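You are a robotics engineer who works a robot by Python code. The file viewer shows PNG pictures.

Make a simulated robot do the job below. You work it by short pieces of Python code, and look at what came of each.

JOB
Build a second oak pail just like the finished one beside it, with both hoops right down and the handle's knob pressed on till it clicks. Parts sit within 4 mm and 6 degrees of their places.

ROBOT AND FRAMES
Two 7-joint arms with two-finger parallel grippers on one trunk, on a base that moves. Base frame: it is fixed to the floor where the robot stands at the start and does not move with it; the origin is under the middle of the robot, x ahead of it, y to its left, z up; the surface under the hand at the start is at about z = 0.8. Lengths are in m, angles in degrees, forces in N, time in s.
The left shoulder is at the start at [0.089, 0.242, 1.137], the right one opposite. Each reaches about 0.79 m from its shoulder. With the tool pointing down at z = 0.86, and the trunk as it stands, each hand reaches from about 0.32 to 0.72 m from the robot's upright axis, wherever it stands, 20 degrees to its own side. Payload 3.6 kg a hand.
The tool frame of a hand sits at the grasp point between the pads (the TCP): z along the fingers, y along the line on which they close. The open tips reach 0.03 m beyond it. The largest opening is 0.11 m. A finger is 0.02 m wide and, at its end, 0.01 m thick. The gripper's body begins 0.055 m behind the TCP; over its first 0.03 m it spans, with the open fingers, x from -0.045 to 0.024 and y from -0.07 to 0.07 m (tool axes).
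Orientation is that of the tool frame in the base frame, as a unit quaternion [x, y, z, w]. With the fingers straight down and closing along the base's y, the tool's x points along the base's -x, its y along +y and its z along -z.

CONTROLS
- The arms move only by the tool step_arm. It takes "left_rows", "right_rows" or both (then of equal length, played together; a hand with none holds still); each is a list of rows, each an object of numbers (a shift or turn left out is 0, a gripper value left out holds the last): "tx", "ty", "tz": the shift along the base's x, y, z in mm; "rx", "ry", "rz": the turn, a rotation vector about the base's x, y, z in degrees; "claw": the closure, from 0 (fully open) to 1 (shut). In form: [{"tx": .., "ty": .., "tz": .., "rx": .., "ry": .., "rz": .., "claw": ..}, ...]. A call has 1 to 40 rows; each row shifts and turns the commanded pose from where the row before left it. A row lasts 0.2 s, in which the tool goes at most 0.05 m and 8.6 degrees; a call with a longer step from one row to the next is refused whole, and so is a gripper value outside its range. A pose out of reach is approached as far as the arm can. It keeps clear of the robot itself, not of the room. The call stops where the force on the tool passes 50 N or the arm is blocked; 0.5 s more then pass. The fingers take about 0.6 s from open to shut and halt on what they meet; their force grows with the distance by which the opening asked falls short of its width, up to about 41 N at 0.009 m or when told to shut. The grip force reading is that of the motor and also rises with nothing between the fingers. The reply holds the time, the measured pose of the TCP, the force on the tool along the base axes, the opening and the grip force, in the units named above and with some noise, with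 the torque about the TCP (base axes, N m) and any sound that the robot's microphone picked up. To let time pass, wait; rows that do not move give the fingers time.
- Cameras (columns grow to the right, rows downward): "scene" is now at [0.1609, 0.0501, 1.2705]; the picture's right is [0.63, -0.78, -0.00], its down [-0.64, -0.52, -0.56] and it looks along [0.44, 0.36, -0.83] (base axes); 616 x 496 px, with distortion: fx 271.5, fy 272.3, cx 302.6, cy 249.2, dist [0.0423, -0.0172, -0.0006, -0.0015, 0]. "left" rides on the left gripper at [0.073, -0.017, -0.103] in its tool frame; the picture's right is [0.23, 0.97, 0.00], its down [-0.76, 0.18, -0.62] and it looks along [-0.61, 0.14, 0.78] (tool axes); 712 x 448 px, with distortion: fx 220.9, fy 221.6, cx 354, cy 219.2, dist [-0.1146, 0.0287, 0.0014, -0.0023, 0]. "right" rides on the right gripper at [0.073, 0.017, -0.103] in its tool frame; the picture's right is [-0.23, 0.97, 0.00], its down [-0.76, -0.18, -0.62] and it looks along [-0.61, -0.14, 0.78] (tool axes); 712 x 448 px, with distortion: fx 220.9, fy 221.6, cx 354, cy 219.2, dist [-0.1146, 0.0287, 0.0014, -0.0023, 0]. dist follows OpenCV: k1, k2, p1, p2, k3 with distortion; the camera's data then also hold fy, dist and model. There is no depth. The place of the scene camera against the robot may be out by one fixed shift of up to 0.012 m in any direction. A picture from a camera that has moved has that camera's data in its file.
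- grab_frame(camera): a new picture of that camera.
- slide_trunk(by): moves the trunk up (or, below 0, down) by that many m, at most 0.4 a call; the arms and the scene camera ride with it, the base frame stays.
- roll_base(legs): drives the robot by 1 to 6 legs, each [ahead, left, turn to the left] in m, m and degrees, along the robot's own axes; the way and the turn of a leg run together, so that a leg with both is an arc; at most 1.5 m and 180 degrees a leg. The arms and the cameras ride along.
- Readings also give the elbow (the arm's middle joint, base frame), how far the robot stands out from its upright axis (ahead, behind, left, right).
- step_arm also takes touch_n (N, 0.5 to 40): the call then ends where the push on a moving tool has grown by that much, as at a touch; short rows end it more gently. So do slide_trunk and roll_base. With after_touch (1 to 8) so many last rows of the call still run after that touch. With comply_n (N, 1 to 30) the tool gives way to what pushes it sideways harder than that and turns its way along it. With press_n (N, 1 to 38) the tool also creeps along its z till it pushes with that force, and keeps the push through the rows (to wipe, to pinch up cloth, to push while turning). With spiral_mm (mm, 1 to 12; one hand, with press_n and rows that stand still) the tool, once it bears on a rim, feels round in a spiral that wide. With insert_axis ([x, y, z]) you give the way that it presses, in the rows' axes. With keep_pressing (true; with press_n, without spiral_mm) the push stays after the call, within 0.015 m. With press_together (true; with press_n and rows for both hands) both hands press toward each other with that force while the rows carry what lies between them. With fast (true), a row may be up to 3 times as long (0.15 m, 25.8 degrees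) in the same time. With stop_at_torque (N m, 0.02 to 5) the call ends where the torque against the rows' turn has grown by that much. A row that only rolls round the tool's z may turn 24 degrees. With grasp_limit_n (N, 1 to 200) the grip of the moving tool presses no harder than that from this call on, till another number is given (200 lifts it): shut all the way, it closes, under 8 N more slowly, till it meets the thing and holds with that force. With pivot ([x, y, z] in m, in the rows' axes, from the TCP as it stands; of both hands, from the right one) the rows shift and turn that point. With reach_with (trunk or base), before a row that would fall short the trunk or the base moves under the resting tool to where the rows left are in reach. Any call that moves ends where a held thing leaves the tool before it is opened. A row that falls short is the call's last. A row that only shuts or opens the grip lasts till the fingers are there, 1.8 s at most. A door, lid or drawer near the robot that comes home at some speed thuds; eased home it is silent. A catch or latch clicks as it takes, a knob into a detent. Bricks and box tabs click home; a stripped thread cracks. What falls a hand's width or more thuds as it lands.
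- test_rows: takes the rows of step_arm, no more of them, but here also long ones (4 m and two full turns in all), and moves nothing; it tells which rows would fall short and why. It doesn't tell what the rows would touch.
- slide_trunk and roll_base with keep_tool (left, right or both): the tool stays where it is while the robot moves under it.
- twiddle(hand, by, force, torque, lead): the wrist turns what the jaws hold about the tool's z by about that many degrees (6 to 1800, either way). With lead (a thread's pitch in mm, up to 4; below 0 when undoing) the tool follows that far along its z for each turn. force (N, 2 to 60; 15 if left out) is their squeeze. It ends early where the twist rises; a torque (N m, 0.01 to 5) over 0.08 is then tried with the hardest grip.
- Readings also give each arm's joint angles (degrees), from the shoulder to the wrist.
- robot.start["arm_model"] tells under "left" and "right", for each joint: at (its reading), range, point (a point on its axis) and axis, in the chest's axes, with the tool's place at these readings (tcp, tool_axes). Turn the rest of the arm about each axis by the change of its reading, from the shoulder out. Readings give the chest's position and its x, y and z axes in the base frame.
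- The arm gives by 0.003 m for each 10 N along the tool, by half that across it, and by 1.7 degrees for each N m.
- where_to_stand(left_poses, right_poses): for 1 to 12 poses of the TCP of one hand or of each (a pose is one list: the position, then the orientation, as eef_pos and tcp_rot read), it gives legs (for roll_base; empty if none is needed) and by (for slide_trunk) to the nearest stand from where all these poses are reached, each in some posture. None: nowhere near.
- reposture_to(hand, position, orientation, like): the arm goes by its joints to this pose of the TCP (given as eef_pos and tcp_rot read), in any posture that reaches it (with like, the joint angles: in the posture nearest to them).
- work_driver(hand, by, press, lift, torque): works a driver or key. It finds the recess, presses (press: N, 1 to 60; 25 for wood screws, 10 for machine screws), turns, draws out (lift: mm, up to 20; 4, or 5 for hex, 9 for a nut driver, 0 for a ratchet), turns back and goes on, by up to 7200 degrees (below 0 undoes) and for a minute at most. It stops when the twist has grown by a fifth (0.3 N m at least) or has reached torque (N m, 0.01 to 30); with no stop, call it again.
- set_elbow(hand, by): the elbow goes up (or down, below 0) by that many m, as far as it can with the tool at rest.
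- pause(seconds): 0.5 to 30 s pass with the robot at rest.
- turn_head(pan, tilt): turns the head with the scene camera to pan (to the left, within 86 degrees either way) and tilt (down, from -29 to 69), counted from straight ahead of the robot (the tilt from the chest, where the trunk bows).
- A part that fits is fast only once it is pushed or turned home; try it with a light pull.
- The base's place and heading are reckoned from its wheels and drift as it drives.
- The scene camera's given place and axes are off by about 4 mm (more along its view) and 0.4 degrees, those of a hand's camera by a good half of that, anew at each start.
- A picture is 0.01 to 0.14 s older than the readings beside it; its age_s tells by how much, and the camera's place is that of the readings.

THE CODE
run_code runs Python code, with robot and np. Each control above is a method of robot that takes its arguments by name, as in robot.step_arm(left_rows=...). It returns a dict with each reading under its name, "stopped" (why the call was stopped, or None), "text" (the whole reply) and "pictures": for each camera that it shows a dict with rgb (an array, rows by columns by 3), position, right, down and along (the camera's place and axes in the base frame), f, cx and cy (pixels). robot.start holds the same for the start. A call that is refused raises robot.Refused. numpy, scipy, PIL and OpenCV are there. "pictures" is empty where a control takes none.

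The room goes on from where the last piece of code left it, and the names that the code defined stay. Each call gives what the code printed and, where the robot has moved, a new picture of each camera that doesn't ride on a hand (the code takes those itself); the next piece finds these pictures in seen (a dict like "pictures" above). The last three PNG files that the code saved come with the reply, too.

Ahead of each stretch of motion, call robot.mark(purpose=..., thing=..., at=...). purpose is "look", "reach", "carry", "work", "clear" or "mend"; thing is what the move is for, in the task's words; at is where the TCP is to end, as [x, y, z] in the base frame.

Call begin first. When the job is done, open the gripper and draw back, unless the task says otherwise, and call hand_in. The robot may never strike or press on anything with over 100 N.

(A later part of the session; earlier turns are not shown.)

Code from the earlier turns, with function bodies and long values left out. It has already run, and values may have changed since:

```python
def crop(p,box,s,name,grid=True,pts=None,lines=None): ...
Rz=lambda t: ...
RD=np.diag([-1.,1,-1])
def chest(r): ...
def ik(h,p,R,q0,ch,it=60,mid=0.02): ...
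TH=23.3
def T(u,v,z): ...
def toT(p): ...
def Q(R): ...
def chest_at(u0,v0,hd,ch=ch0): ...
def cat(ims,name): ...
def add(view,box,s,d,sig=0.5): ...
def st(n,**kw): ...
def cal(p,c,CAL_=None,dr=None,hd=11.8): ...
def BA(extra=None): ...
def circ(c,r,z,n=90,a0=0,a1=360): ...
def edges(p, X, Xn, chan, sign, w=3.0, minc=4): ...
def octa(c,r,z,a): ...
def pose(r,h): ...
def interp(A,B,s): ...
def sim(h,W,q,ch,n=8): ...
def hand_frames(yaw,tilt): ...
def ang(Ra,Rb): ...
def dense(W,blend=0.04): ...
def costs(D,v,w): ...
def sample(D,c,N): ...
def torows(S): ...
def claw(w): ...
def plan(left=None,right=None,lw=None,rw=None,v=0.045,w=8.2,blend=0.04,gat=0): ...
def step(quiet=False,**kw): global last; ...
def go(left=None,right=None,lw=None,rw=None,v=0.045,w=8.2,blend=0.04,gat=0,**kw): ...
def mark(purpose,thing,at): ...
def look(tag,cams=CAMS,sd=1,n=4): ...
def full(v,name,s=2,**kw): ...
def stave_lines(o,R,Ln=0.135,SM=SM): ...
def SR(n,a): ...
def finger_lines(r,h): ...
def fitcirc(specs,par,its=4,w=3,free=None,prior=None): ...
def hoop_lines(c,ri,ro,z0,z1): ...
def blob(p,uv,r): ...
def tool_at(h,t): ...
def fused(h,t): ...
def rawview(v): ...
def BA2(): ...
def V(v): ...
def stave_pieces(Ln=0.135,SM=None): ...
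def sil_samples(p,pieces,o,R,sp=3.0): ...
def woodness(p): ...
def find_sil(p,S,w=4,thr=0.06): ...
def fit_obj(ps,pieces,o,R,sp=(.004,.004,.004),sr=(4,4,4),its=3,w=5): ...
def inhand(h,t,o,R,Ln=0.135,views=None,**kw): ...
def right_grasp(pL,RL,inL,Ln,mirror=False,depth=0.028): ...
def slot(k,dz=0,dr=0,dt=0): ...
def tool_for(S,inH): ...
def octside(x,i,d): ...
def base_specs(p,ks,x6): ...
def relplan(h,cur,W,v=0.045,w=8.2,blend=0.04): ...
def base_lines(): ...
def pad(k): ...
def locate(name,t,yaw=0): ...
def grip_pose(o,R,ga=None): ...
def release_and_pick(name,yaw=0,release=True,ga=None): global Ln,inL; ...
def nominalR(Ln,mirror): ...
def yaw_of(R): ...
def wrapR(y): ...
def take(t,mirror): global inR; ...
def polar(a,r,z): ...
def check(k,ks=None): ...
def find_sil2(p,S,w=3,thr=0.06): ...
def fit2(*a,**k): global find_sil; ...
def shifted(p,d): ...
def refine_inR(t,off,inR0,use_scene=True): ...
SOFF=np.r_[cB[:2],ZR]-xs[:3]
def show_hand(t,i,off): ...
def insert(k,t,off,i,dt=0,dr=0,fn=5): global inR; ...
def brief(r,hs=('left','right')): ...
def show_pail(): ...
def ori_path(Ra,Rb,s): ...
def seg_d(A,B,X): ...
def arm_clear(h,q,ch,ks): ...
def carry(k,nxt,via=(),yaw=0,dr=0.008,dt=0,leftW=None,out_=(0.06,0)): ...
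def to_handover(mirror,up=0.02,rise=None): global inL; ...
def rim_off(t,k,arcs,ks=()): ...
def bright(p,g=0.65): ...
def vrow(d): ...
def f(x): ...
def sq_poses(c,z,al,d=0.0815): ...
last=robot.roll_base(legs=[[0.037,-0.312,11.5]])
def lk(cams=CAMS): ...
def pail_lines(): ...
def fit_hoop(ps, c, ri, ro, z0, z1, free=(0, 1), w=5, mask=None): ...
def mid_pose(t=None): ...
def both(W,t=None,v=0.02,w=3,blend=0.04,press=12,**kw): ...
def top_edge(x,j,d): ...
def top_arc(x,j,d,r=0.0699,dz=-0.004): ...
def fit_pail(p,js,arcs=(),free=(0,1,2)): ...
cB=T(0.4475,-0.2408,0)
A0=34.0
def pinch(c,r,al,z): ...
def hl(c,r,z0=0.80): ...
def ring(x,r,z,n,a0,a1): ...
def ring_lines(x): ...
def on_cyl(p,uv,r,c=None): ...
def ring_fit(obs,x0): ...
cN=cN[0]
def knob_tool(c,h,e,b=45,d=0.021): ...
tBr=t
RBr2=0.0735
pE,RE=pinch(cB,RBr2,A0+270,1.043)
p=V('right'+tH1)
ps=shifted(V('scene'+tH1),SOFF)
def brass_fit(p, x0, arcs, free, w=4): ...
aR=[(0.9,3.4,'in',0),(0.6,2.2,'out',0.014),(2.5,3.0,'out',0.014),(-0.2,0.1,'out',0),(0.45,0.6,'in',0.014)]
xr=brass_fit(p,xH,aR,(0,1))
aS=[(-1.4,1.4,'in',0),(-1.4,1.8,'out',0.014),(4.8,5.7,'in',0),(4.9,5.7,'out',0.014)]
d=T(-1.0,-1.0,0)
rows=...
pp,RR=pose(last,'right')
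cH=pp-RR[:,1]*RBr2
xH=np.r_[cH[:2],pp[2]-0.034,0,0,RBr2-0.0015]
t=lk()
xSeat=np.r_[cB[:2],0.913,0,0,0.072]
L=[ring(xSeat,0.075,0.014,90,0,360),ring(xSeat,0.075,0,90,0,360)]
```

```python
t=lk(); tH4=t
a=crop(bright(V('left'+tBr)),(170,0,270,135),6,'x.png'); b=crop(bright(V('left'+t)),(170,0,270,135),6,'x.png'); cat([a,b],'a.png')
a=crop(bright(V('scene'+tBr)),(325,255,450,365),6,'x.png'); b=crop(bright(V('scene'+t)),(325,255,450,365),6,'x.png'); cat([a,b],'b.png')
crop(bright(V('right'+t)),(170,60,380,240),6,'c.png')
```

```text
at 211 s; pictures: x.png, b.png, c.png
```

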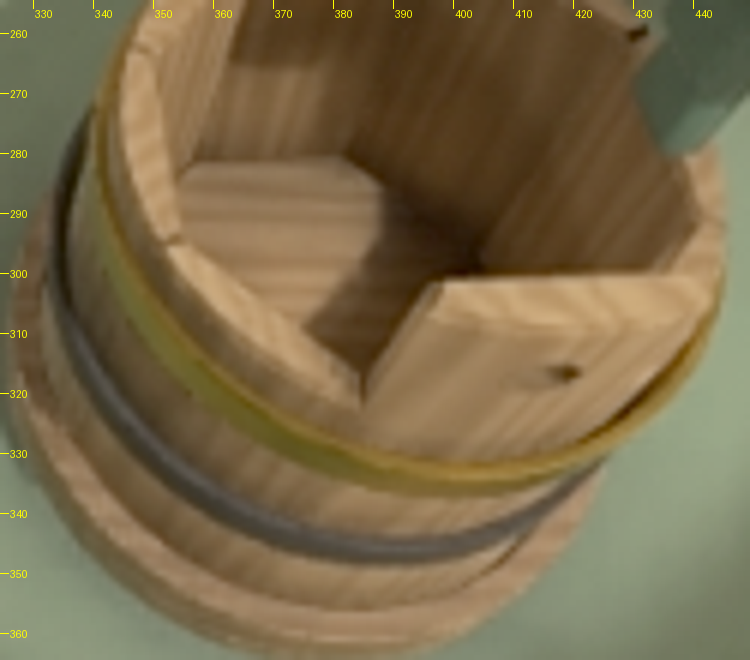

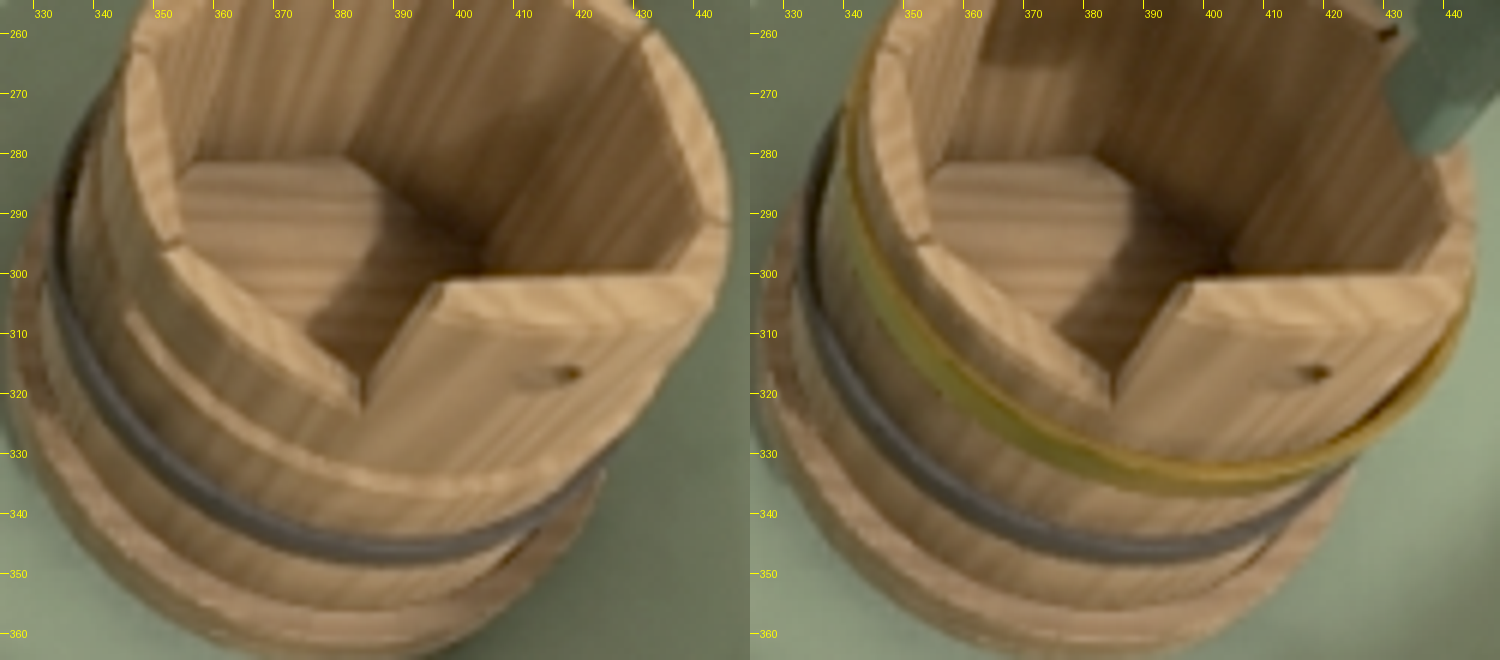

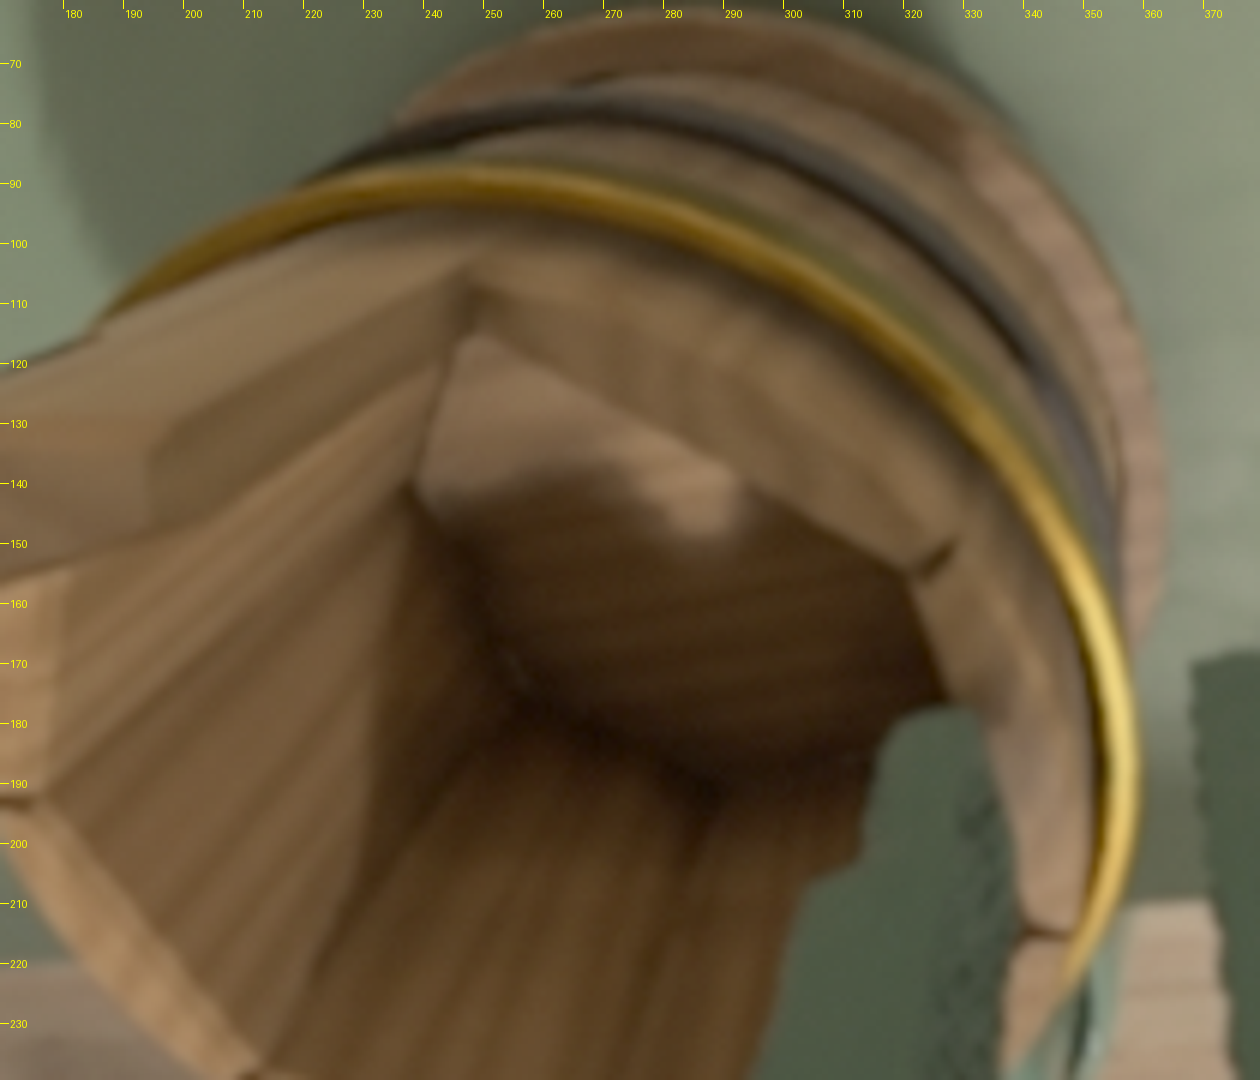

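```python
def sil(p,o,d,r,s0,s1,side,n=10):
    # silhouette line of a cylinder (axis through o along d) seen from camera p
    c=p['position']-o; c=c-d*(c@d); D=np.linalg.norm(c); a=c/D; b=np.cross(d,a); cs=min(r/D,0.99)
    off=r*(a*cs+side*b*np.sqrt(1-cs*cs))
    return o+off+np.linspace(s0,s1,n)[:,None]*d
def disc(o,d,r,s,n=36):
    a=np.cross(d,[0.01,0.02,1.]); a/=np.linalg.norm(a); b=np.cross(d,a); w=np.linspace(0,2*np.pi,n)
    return o+s*d+r*(np.cos(w)[:,None]*a+np.sin(w)[:,None]*b)
ROD=[(0,0.028,0.011),(0.028,0.166,0.006),(0.166,0.180,0.0045)]
def rod_lines(p,o,d,M=None):
    L=[]
    for s0,s1,r in (M or ROD): L+=[sil(p,o,d,r,s0,s1,1),sil(p,o,d,r,s0,s1,-1),disc(o,d,r,s0),disc(o,d,r,s1)]
    return L
oR=T(0.653,-0.226,0.821); dR=T(0,-1,0)
ims=[]
p=V('left'+tH4); crop(bright(p),(115,135,240,205),10,'a.png',lines=rod_lines(p,oR,dR))
p=V('right62'); a=crop(bright(p),(390,80,520,260),5,'b.png',lines=rod_lines(p,oR,dR))
p=V('right'+tBr); b=crop(bright(p),(420,60,550,240),5,'b.png',lines=rod_lines(p,oR,dR)); cat([a,b],'b.png')
p=shifted(V('scene'+tBr),SOFF); crop(bright(p),(355,200,465,255),10,'c.png',lines=rod_lines(p,oR,dR))
```

```text
at 211 s; pictures: a.png, b.png, c.png
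```

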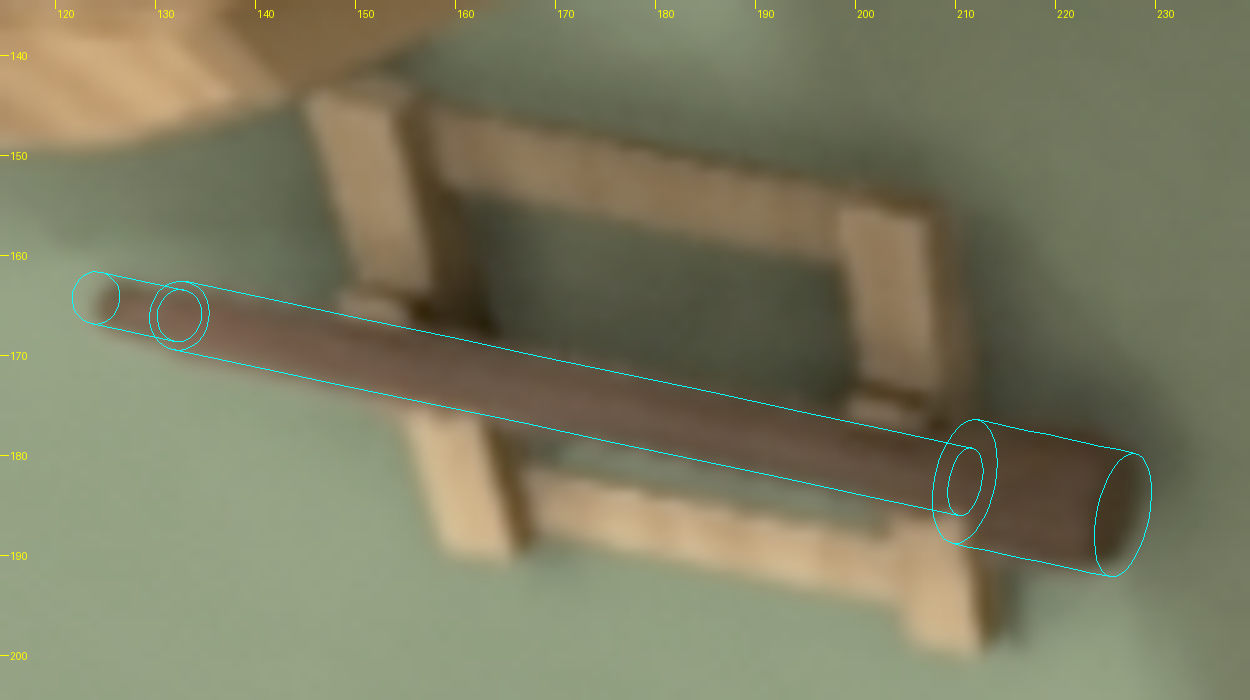

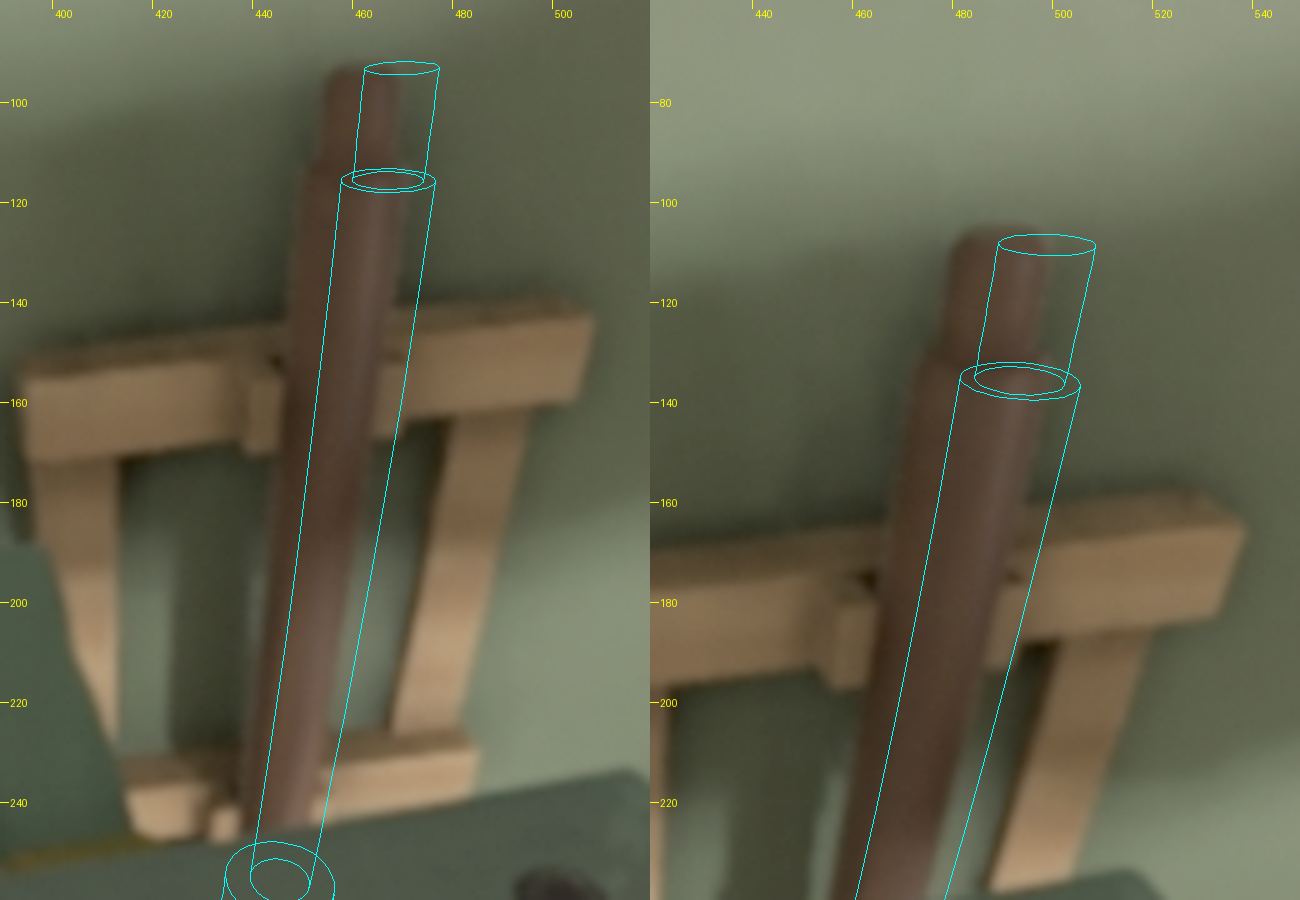

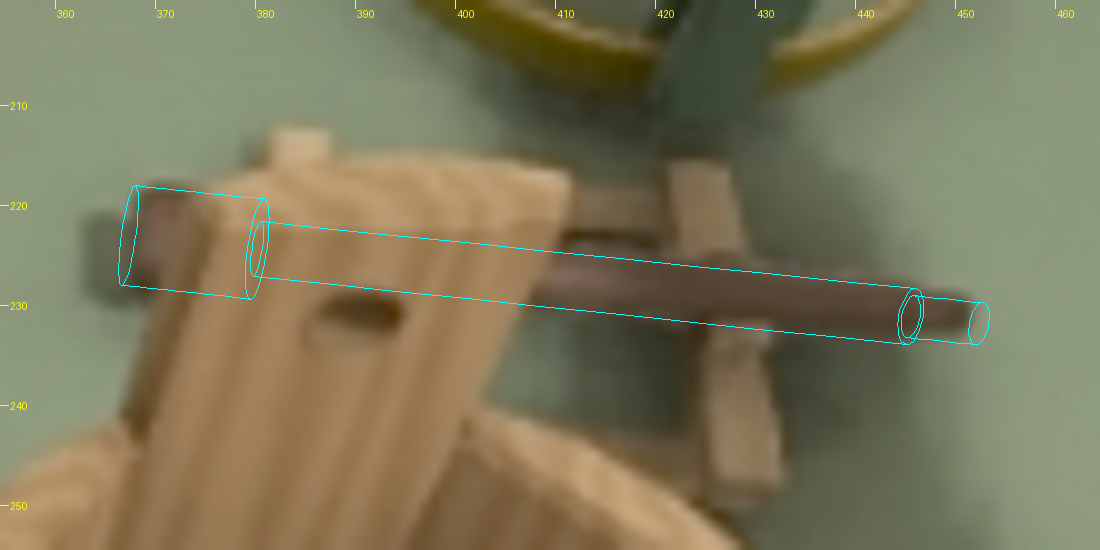

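```python
def axis_of(x): return np.array(x[:3]), Rz(x[3])@np.array([np.cos(np.radians(x[4])),0,np.sin(np.radians(x[4]))])
def rod_specs(p,segs,ch=[1,-1,0],sg=-1):
    S=[]
    for s0,s1,ri,sides in segs:
        for sd in sides: S.append((p,lambda x,dd,s0=s0,s1=s1,ri=ri,sd=sd:sil(p,*axis_of(x),x[ri]+dd,s0,s1,sd,max(4,int((s1-s0)/0.003))),ch,sg))
    return S
B=(1,-1)
x0=np.r_[T(0.654,-0.2265,0.821),TH-90+1.2,0,0.0062,0.011,0.0046]
S=rod_specs(V('left'+tH4),[(0.008,0.022,6,B),(0.055,0.115,5,B),(0.14,0.16,5,B)])+rod_specs(V('right62'),[(0.06,0.112,5,B),(0.142,0.162,5,B),(0.169,0.177,7,B)])+rod_specs(V('right'+tBr),[(0.075,0.112,5,B),(0.142,0.162,5,B),(0.169,0.177,7,B)])+rod_specs(shifted(V('scene'+tBr),SOFF),[(0.095,0.115,5,B),(0.14,0.16,5,B)])
x,m,n=fitcirc(S,x0,free=[0,2,3,5,6,7],w=3); print(toT(x[:3]),x[3]-TH+90,x[4:],m,n)
xR=x
oR,dR=axis_of(x)
p=V('left'+tH4); crop(bright(p),(115,135,240,205),10,'a.png',lines=rod_lines(p,oR,dR))
p=V('right'+tBr); a=crop(bright(p),(460,95,520,160),12,'b.png'); b=crop(bright(p),(460,95,520,160),12,'b.png',lines=rod_lines(p,oR,dR)); cat([a,b],'b.png')
```

```text
[ 0.6539 -0.2265  0.8182] 0.8374275441364603 [0.     0.0067 0.0127 0.0048] 0.300809246448207 124
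at 211 s; pictures: a.png, b.png
```

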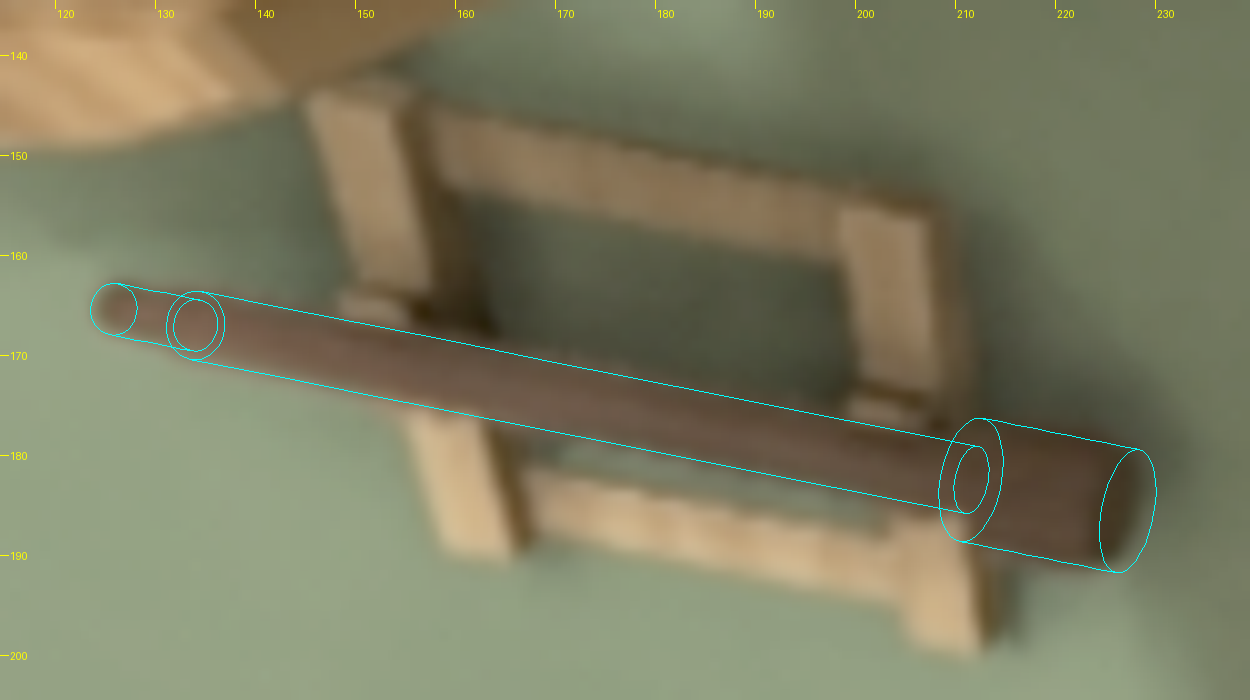

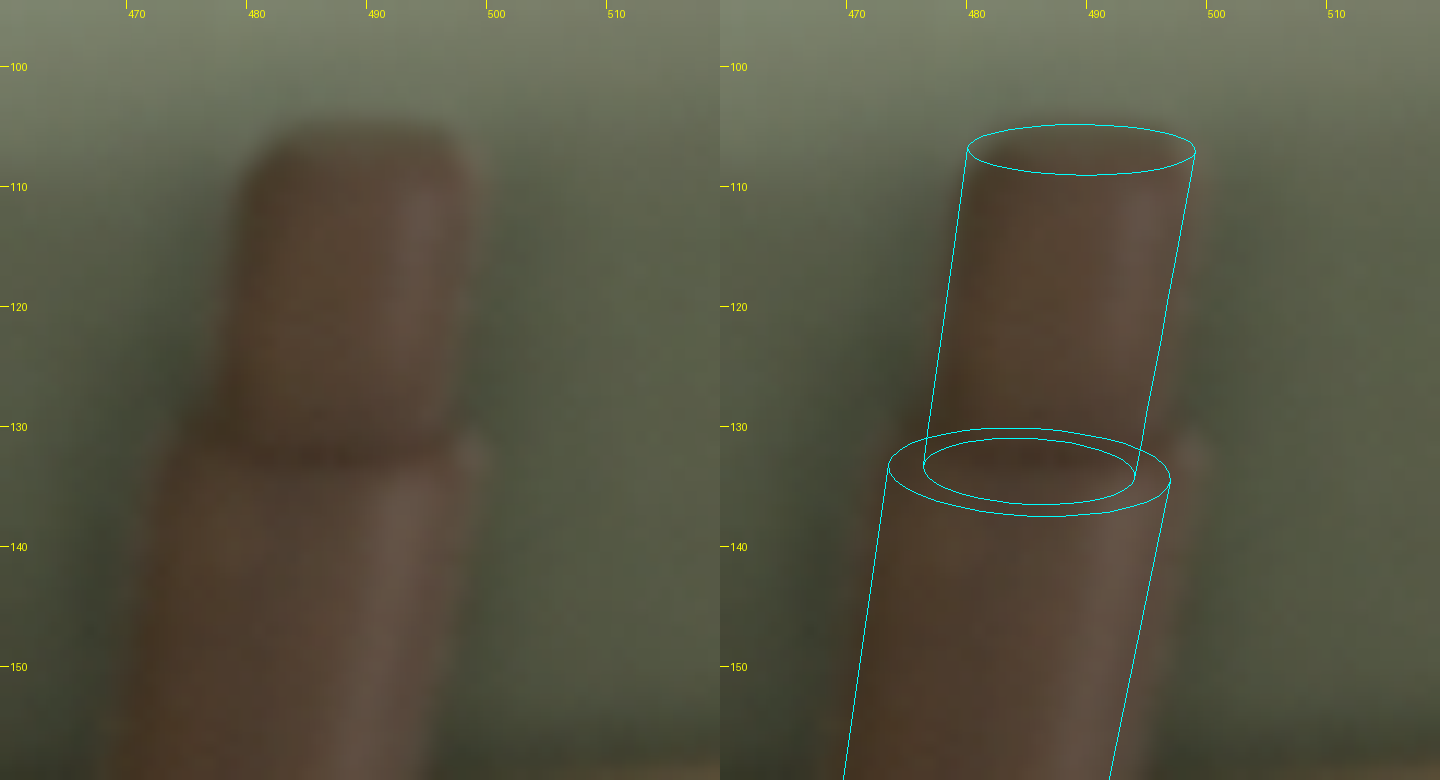

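```python
ROD=[(0,0.027,0.012),(0.027,0.166,0.0065),(0.166,0.180,0.0048)]
def Ryaw(y): return Rz(TH+y)@RD
pR,RR=pose(last,'right'); pL,RL=pose(last,'left')
print(yaw_of(RR),yaw_of(RL))
hc=oR+dR*0.0135
WR=[(pR+T(0.004,-0.006,0.018),RR),(T(0.53,-0.335,1.0),Ryaw(160)),(T(0.635,-0.275,0.985),Ryaw(108)),(np.r_[hc[:2],0.925],Ryaw(90.8))]
eK=Rz(TH-25)@[1.,0,0]
pK,RK=knob_tool(np.r_[cN[:2],0.813],np.array([0,0,-1.]),eK)
WL=[(T(0.59,0.085,1.02),interp((pL,RL),(pK,RK),0.55)[1]),(pK+[0,0,0.09],RK)]
print(sim('right',[(pR,RR)]+WR,last['right_joint angles'],chest(last)))
print(sim('left',[(pL,RL)]+WL+[(pK,RK)],last['left_joint angles'],chest(last)))
k=plan(left=WL,right=WR,lw=0.042,rw=0.042,v=0.04,w=8,blend=0.03,gat=0.4); print(len(k['right_rows']))
print(robot.test_rows(**k)['text'][:400])
```

```text
-169.22092975957185 1.8819012253450798
[([108, 46, -88, 126, 136, -114, -72], np.float64(0.0), 17, [0.39, -0.6, 1.17]), ([113, 44, -95, 112, 134, -109, -57], np.float64(0.0), 19, [0.39, -0.59, 1.19]), ([111, 24, -98, 80, 133, -105, -19], np.float64(0.0), 30, [0.45, -0.5, 1.18]), ([100, 17, -94, 71, 123, -104, -4], np.float64(0.0), 32, [0.46, -0.46, 1.13])]
[([108, 58, -88, 116, 108, -91, 74], np.float64(0.0), 25, [0.34, 0.34, 1.16]), ([82, 55, -80, 96, 76, -50, 37], np.float64(0.0), 29, [0.35, 0.33, 1.08]), ([70, 51, -78, 89, 65, -40, 33], np.float64(0.0), 48, [0.35, 0.31, 1.03])]
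14
every row is in reach
at 211 s; pictures: scene
```

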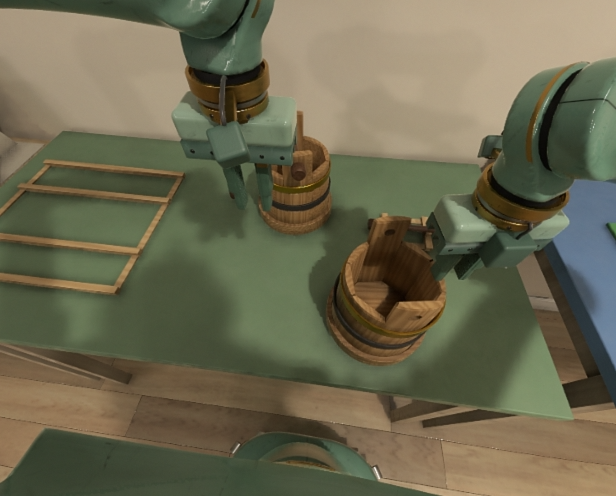

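```python
mark('reach','handle',WR[-1][0])
step(**k)
t=lk(); tG1=t
p=V('right'+t); full('right'+t,'a.png',lines=rod_lines(p,oR,dR)+L)
p=V('left'+t); up=np.array([0,0,1.]); KN=[(0,0.022,0.012)]
full('left'+t,'b.png',lines=rod_lines(p,np.r_[cN[:2],0.8],up,KN))
```

```text
t 214.5 stopped:  []
  left T [0.7028 0.1063 0.9172] F [0.2, 0.2, -0.6] M [0.03, -0.01, 0.02] w 0.0421 0.0 q [88, 56, -88, 97, 76, -46, 38]
  right T [ 0.653  -0.2398  0.9239] F [-0.6, 0.8, 0.0] M [0.0, 0.02, -0.01] w 0.0424 0.3 q [102, 17, -96, 71, 124, -102, -5]
at 214 s; pictures: scene, a.png, b.png
```

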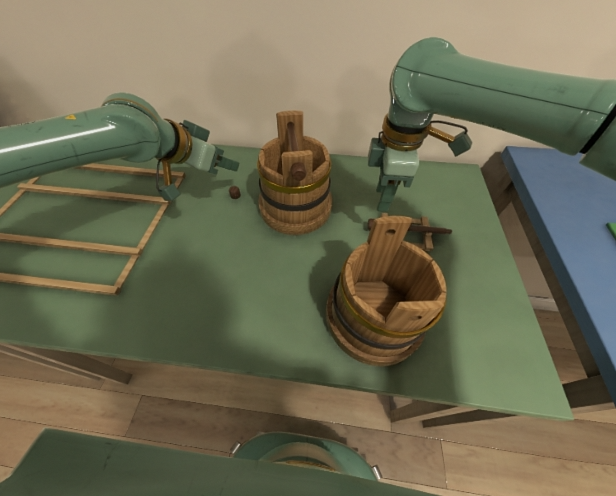

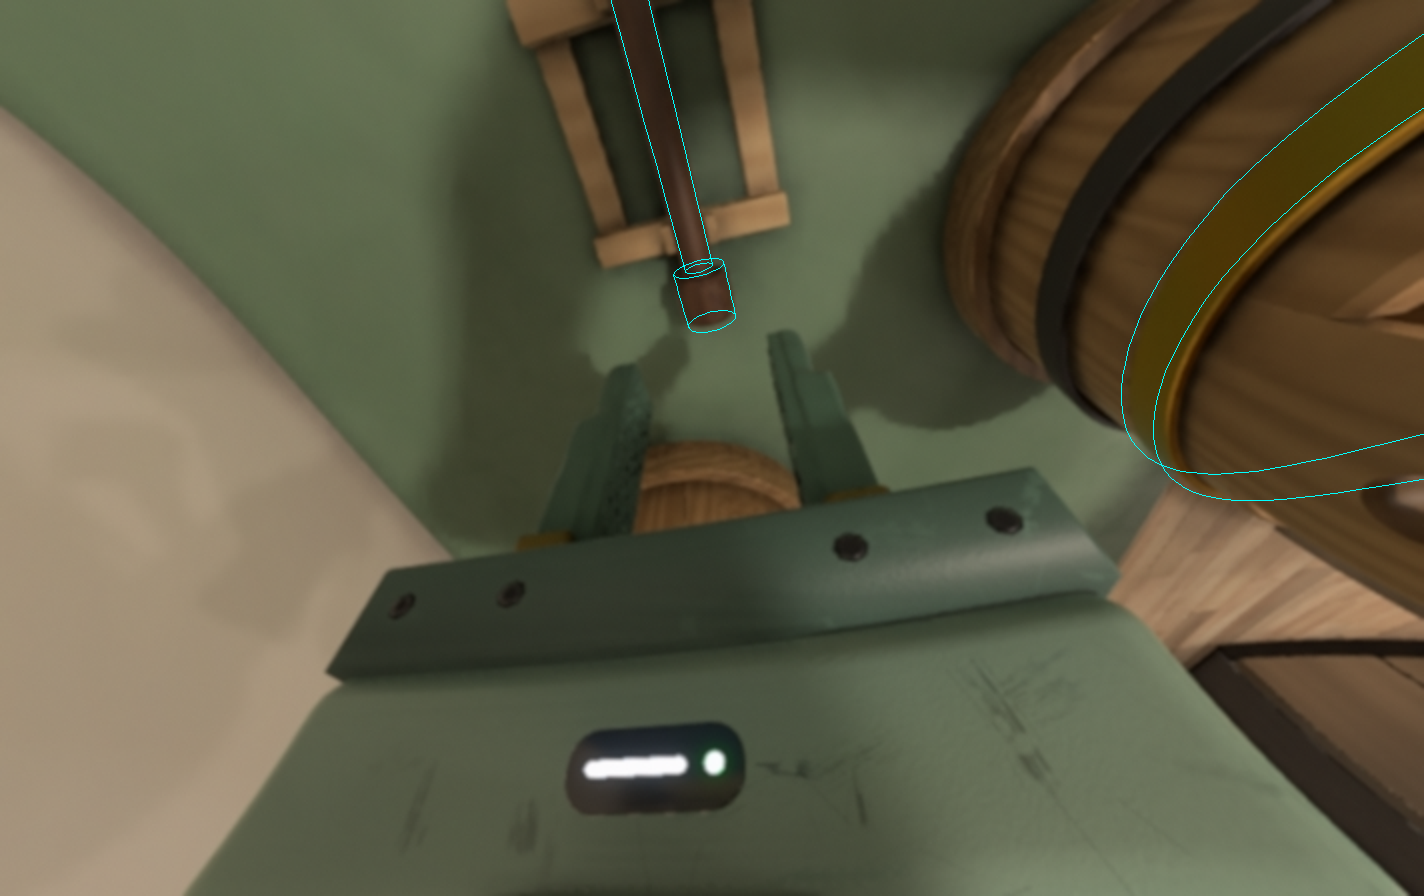

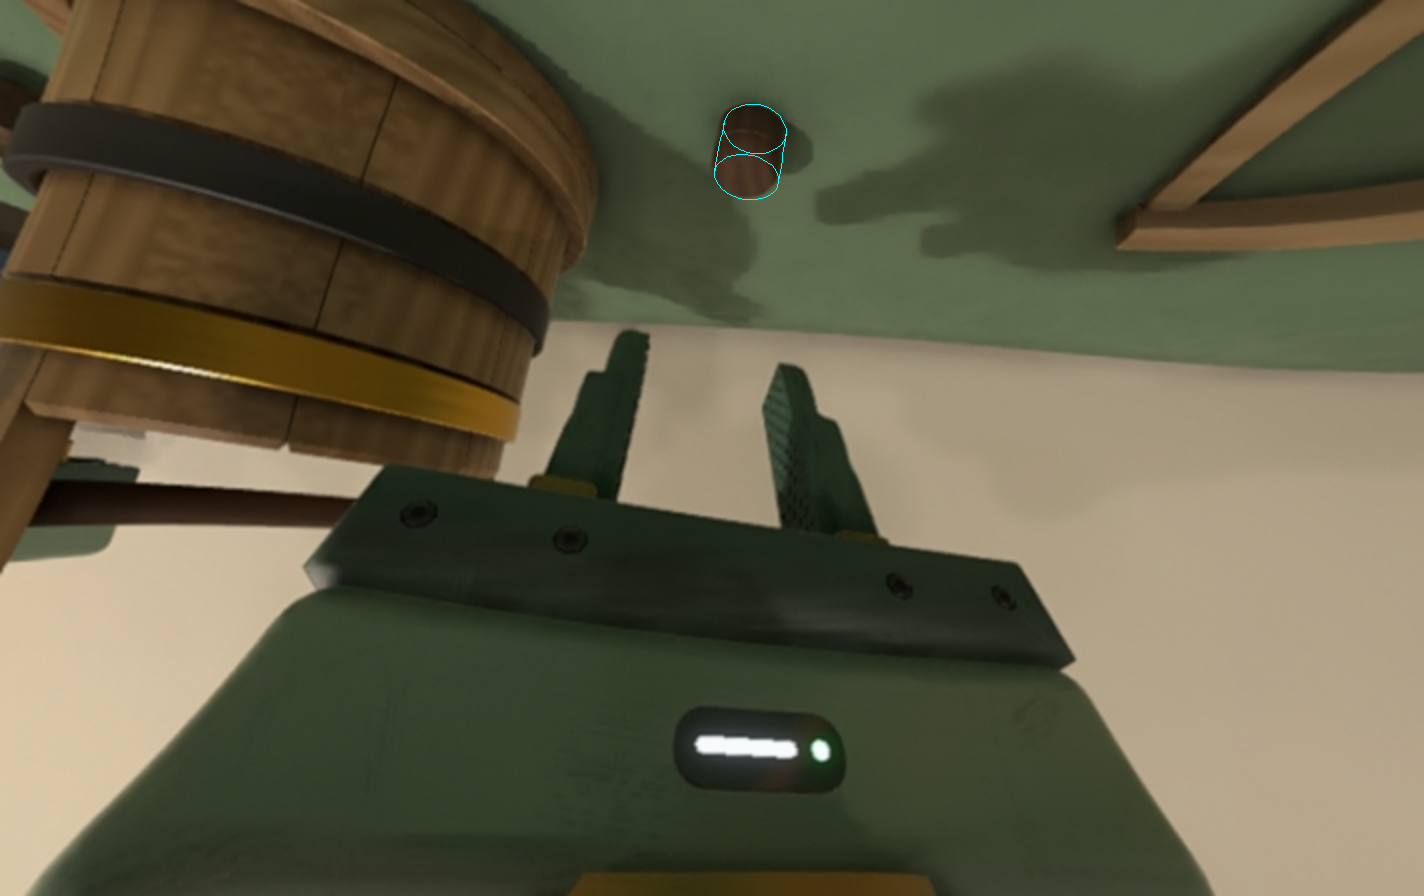

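```python
p=V('right'+tG1)
S2=S+rod_specs(p,[(0.004,0.022,6,B),(0.05,0.112,5,B)])
x,m,n=fitcirc(S2,xR,free=[0,2,3,5,6,7],w=3); print(toT(x[:3]),x[3]-TH+90,x[4:],m,n)
x2,m,n=fitcirc(S2,xR,free=[0,2,3,4,5,6,7],w=3); print(toT(x2[:3]),x2[3]-TH+90,x2[4:],m,n)
x3,m,n=fitcirc(rod_specs(p,[(0.004,0.022,6,B),(0.05,0.112,5,B)]),x,free=[0,3,5,6],w=3); print(toT(x3[:3]),x3[3]-TH+90,x3[4:],m,n)
a=crop(bright(p),(315,100,395,180),9,'a.png'); b=crop(bright(p),(315,100,395,180),9,'a.png',lines=rod_lines(p,*axis_of(x))); cat([a,b],'a.png')
p=V('left'+tG1)
a=crop(bright(p),(345,40,410,110),11,'b.png'); b=crop(bright(p),(345,40,410,110),11,'b.png',lines=rod_lines(p,np.r_[cN[:2],0.8],up,KN)); cat([a,b],'b.png')
p=shifted(V('scene'+tG1),SOFF)
a=crop(bright(p),(215,172,255,212),14,'c.png',lines=rod_lines(p,np.r_[cN[:2],0.8],up,KN)); b=crop(bright(p),(255,105,335,200),7,'c.png'); cat([a,b],'c.png')
```

```text
[ 0.6541 -0.2266  0.8182] 0.7636834971468289 [0.     0.0069 0.0125 0.0048] 0.29812498307887075 171
[ 0.6541 -0.2265  0.8179] 0.7879774937944148 [0.1563 0.0069 0.0125 0.0048] 0.2859402546914077 170
[ 0.6543 -0.2266  0.8182] 0.6539531473740254 [0.     0.007  0.0125 0.0048] 0.19874316941111408 47
at 214 s; pictures: a.png, b.png, c.png
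```

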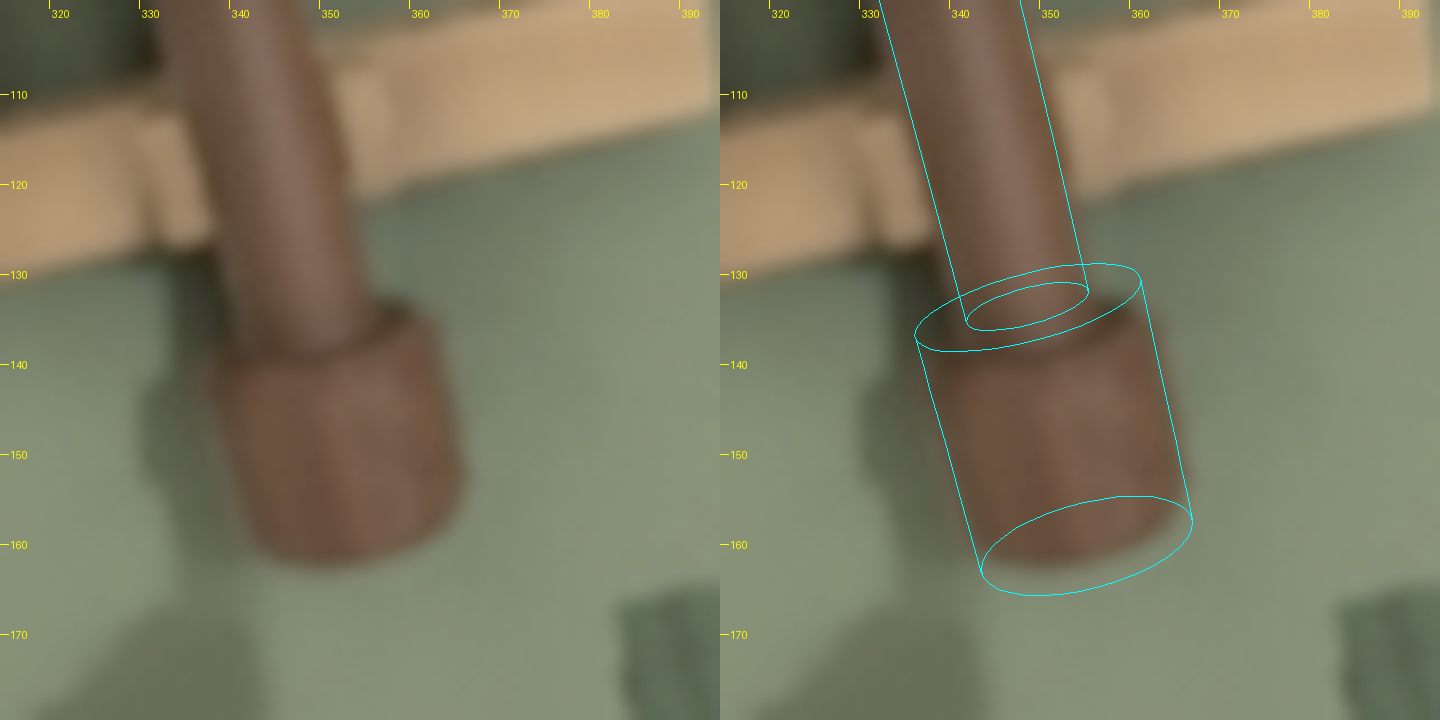

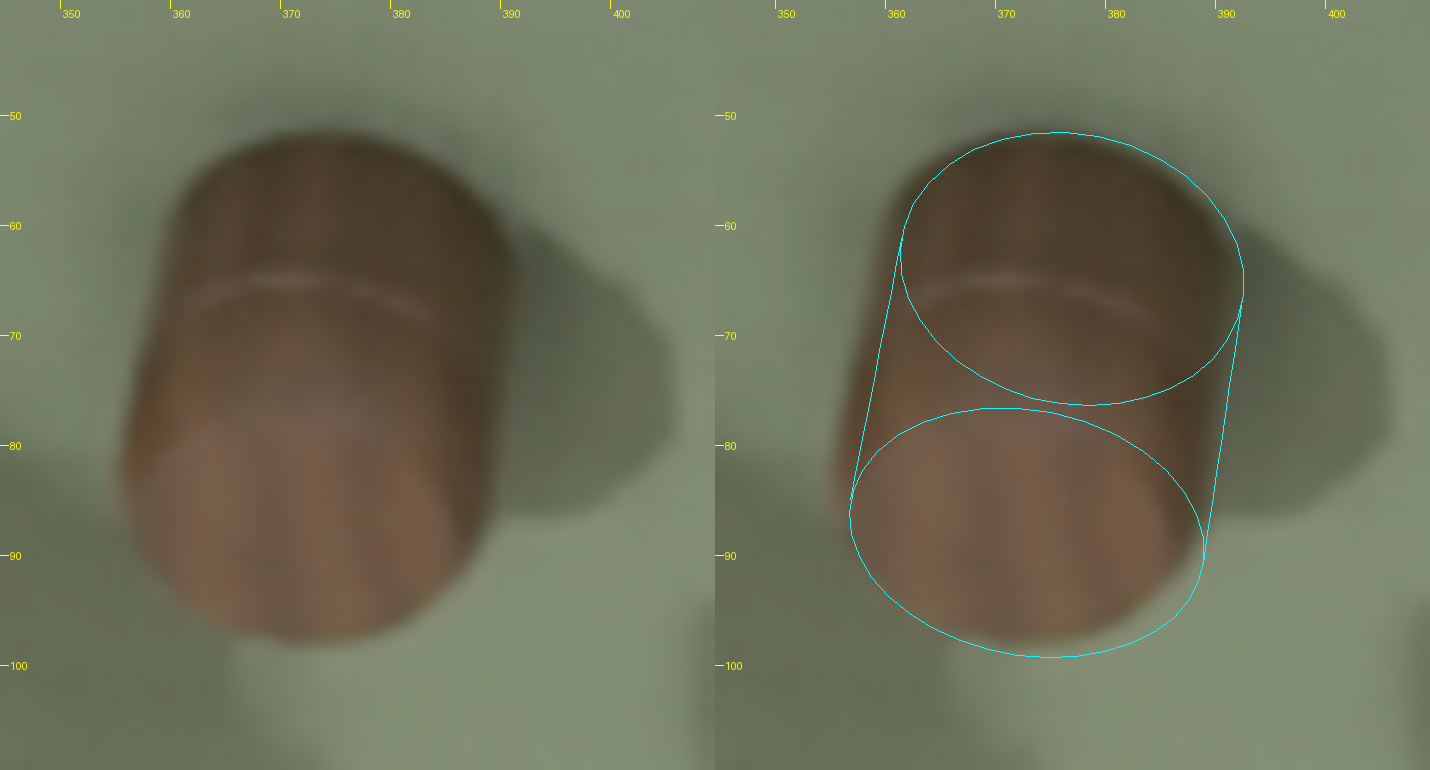

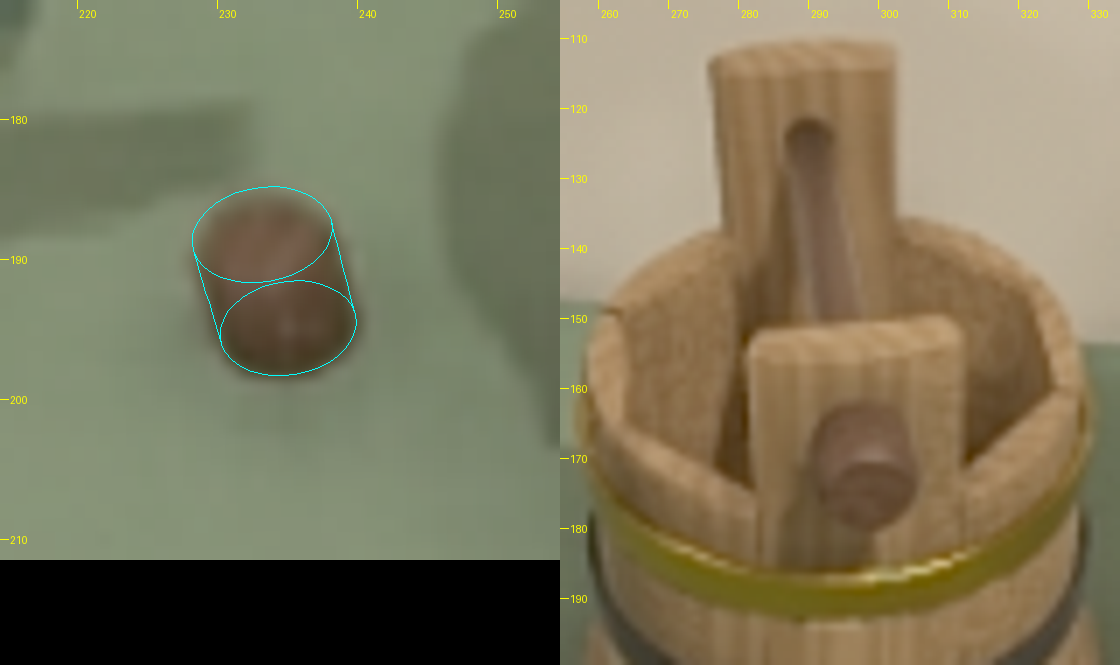

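```python
xR=x; oR,dR=axis_of(xR); oR=oR+dR*0.0024
ROD=[(0,0.021,0.012),(0.021,0.165,0.0065),(0.165,0.177,0.0048)]
KN=[(0,0.021,0.012)]
p=V('left'+tG1)
def knob_specs(p):
    d=p['position'][:2]-cN[:2]; az=np.degrees(np.arctan2(d[1],d[0]))
    S=[(p,lambda x,dd,sd=sd:sil(p,np.array([x[0],x[1],0.8]),up,x[2]+dd,0.002,0.018,sd,8),[1,-1,0],-1) for sd in B]
    S+=[(p,lambda x,dd:circ(x,x[2]+dd,0.8,14,az-70,az+70),[1,-1,0],-1),(p,lambda x,dd:circ(x,x[2]+dd,x[3],14,az+110,az+250),[1,-1,0],-1)]
    return S
xk,m,n=fitcirc(knob_specs(p),[cN[0],cN[1],0.012,0.821],w=3); print(toT([xk[0],xk[1],0]),xk[2:],m,n)
xk2,m,n=fitcirc(knob_specs(shifted(V('scene'+tG1),SOFF)),[cN[0],cN[1],0.012,0.821],w=2); print(toT([xk2[0],xk2[1],0]),xk2[2:],m,n)
cK=np.r_[0.7*xk[:2]+0.3*xk2[:2],0.8158]
pK,RK=knob_tool(cK,-up,eK,d=0.021)
cur=fused('left',tG1); print(toT(cur[0]),toT(pose(last,'left')[0]),toT(pK))
mark('reach','knob',pK)
step(left_rows=relplan('left',cur,[(pK+[0,0,0.006],RK)],v=0.025),quiet=True)
step(left_rows=[vrow([0,0,-3]),vrow([0,0,-2]),vrow([0,0,-1])],touch_n=4)
t=lk(); tG2=t
p=V('left'+t); crop(bright(p),(270,110,450,280),6,'a.png',lines=rod_lines(p,np.r_[cK[:2],0.8],up,KN)+finger_lines(last,'left'))
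```

```text
[0.7183 0.0978 0.    ] [0.0125 0.82  ] 0.3090285646791884 41
[0.7178 0.099  0.    ] [0.0119 0.8194] 0.1534557382092589 44
[0.7028 0.1057 0.9175] [0.7028 0.1063 0.9172] [0.7047 0.1044 0.8306]
t 217.0 stopped:  []
  left T [0.7066 0.105  0.8319] F [1.2, -0.3, -0.5] M [0.03, 0.0, -0.02] w 0.0421 0.2 q [78, 51, -88, 89, 64, -37, 38]
  right T [ 0.653  -0.24    0.9241] F [-0.6, -0.4, 0.1] M [0.04, -0.01, 0.04] w 0.0424 0.1 q [102, 17, -96, 71, 124, -102, -5]
at 217 s; pictures: scene, a.png
```

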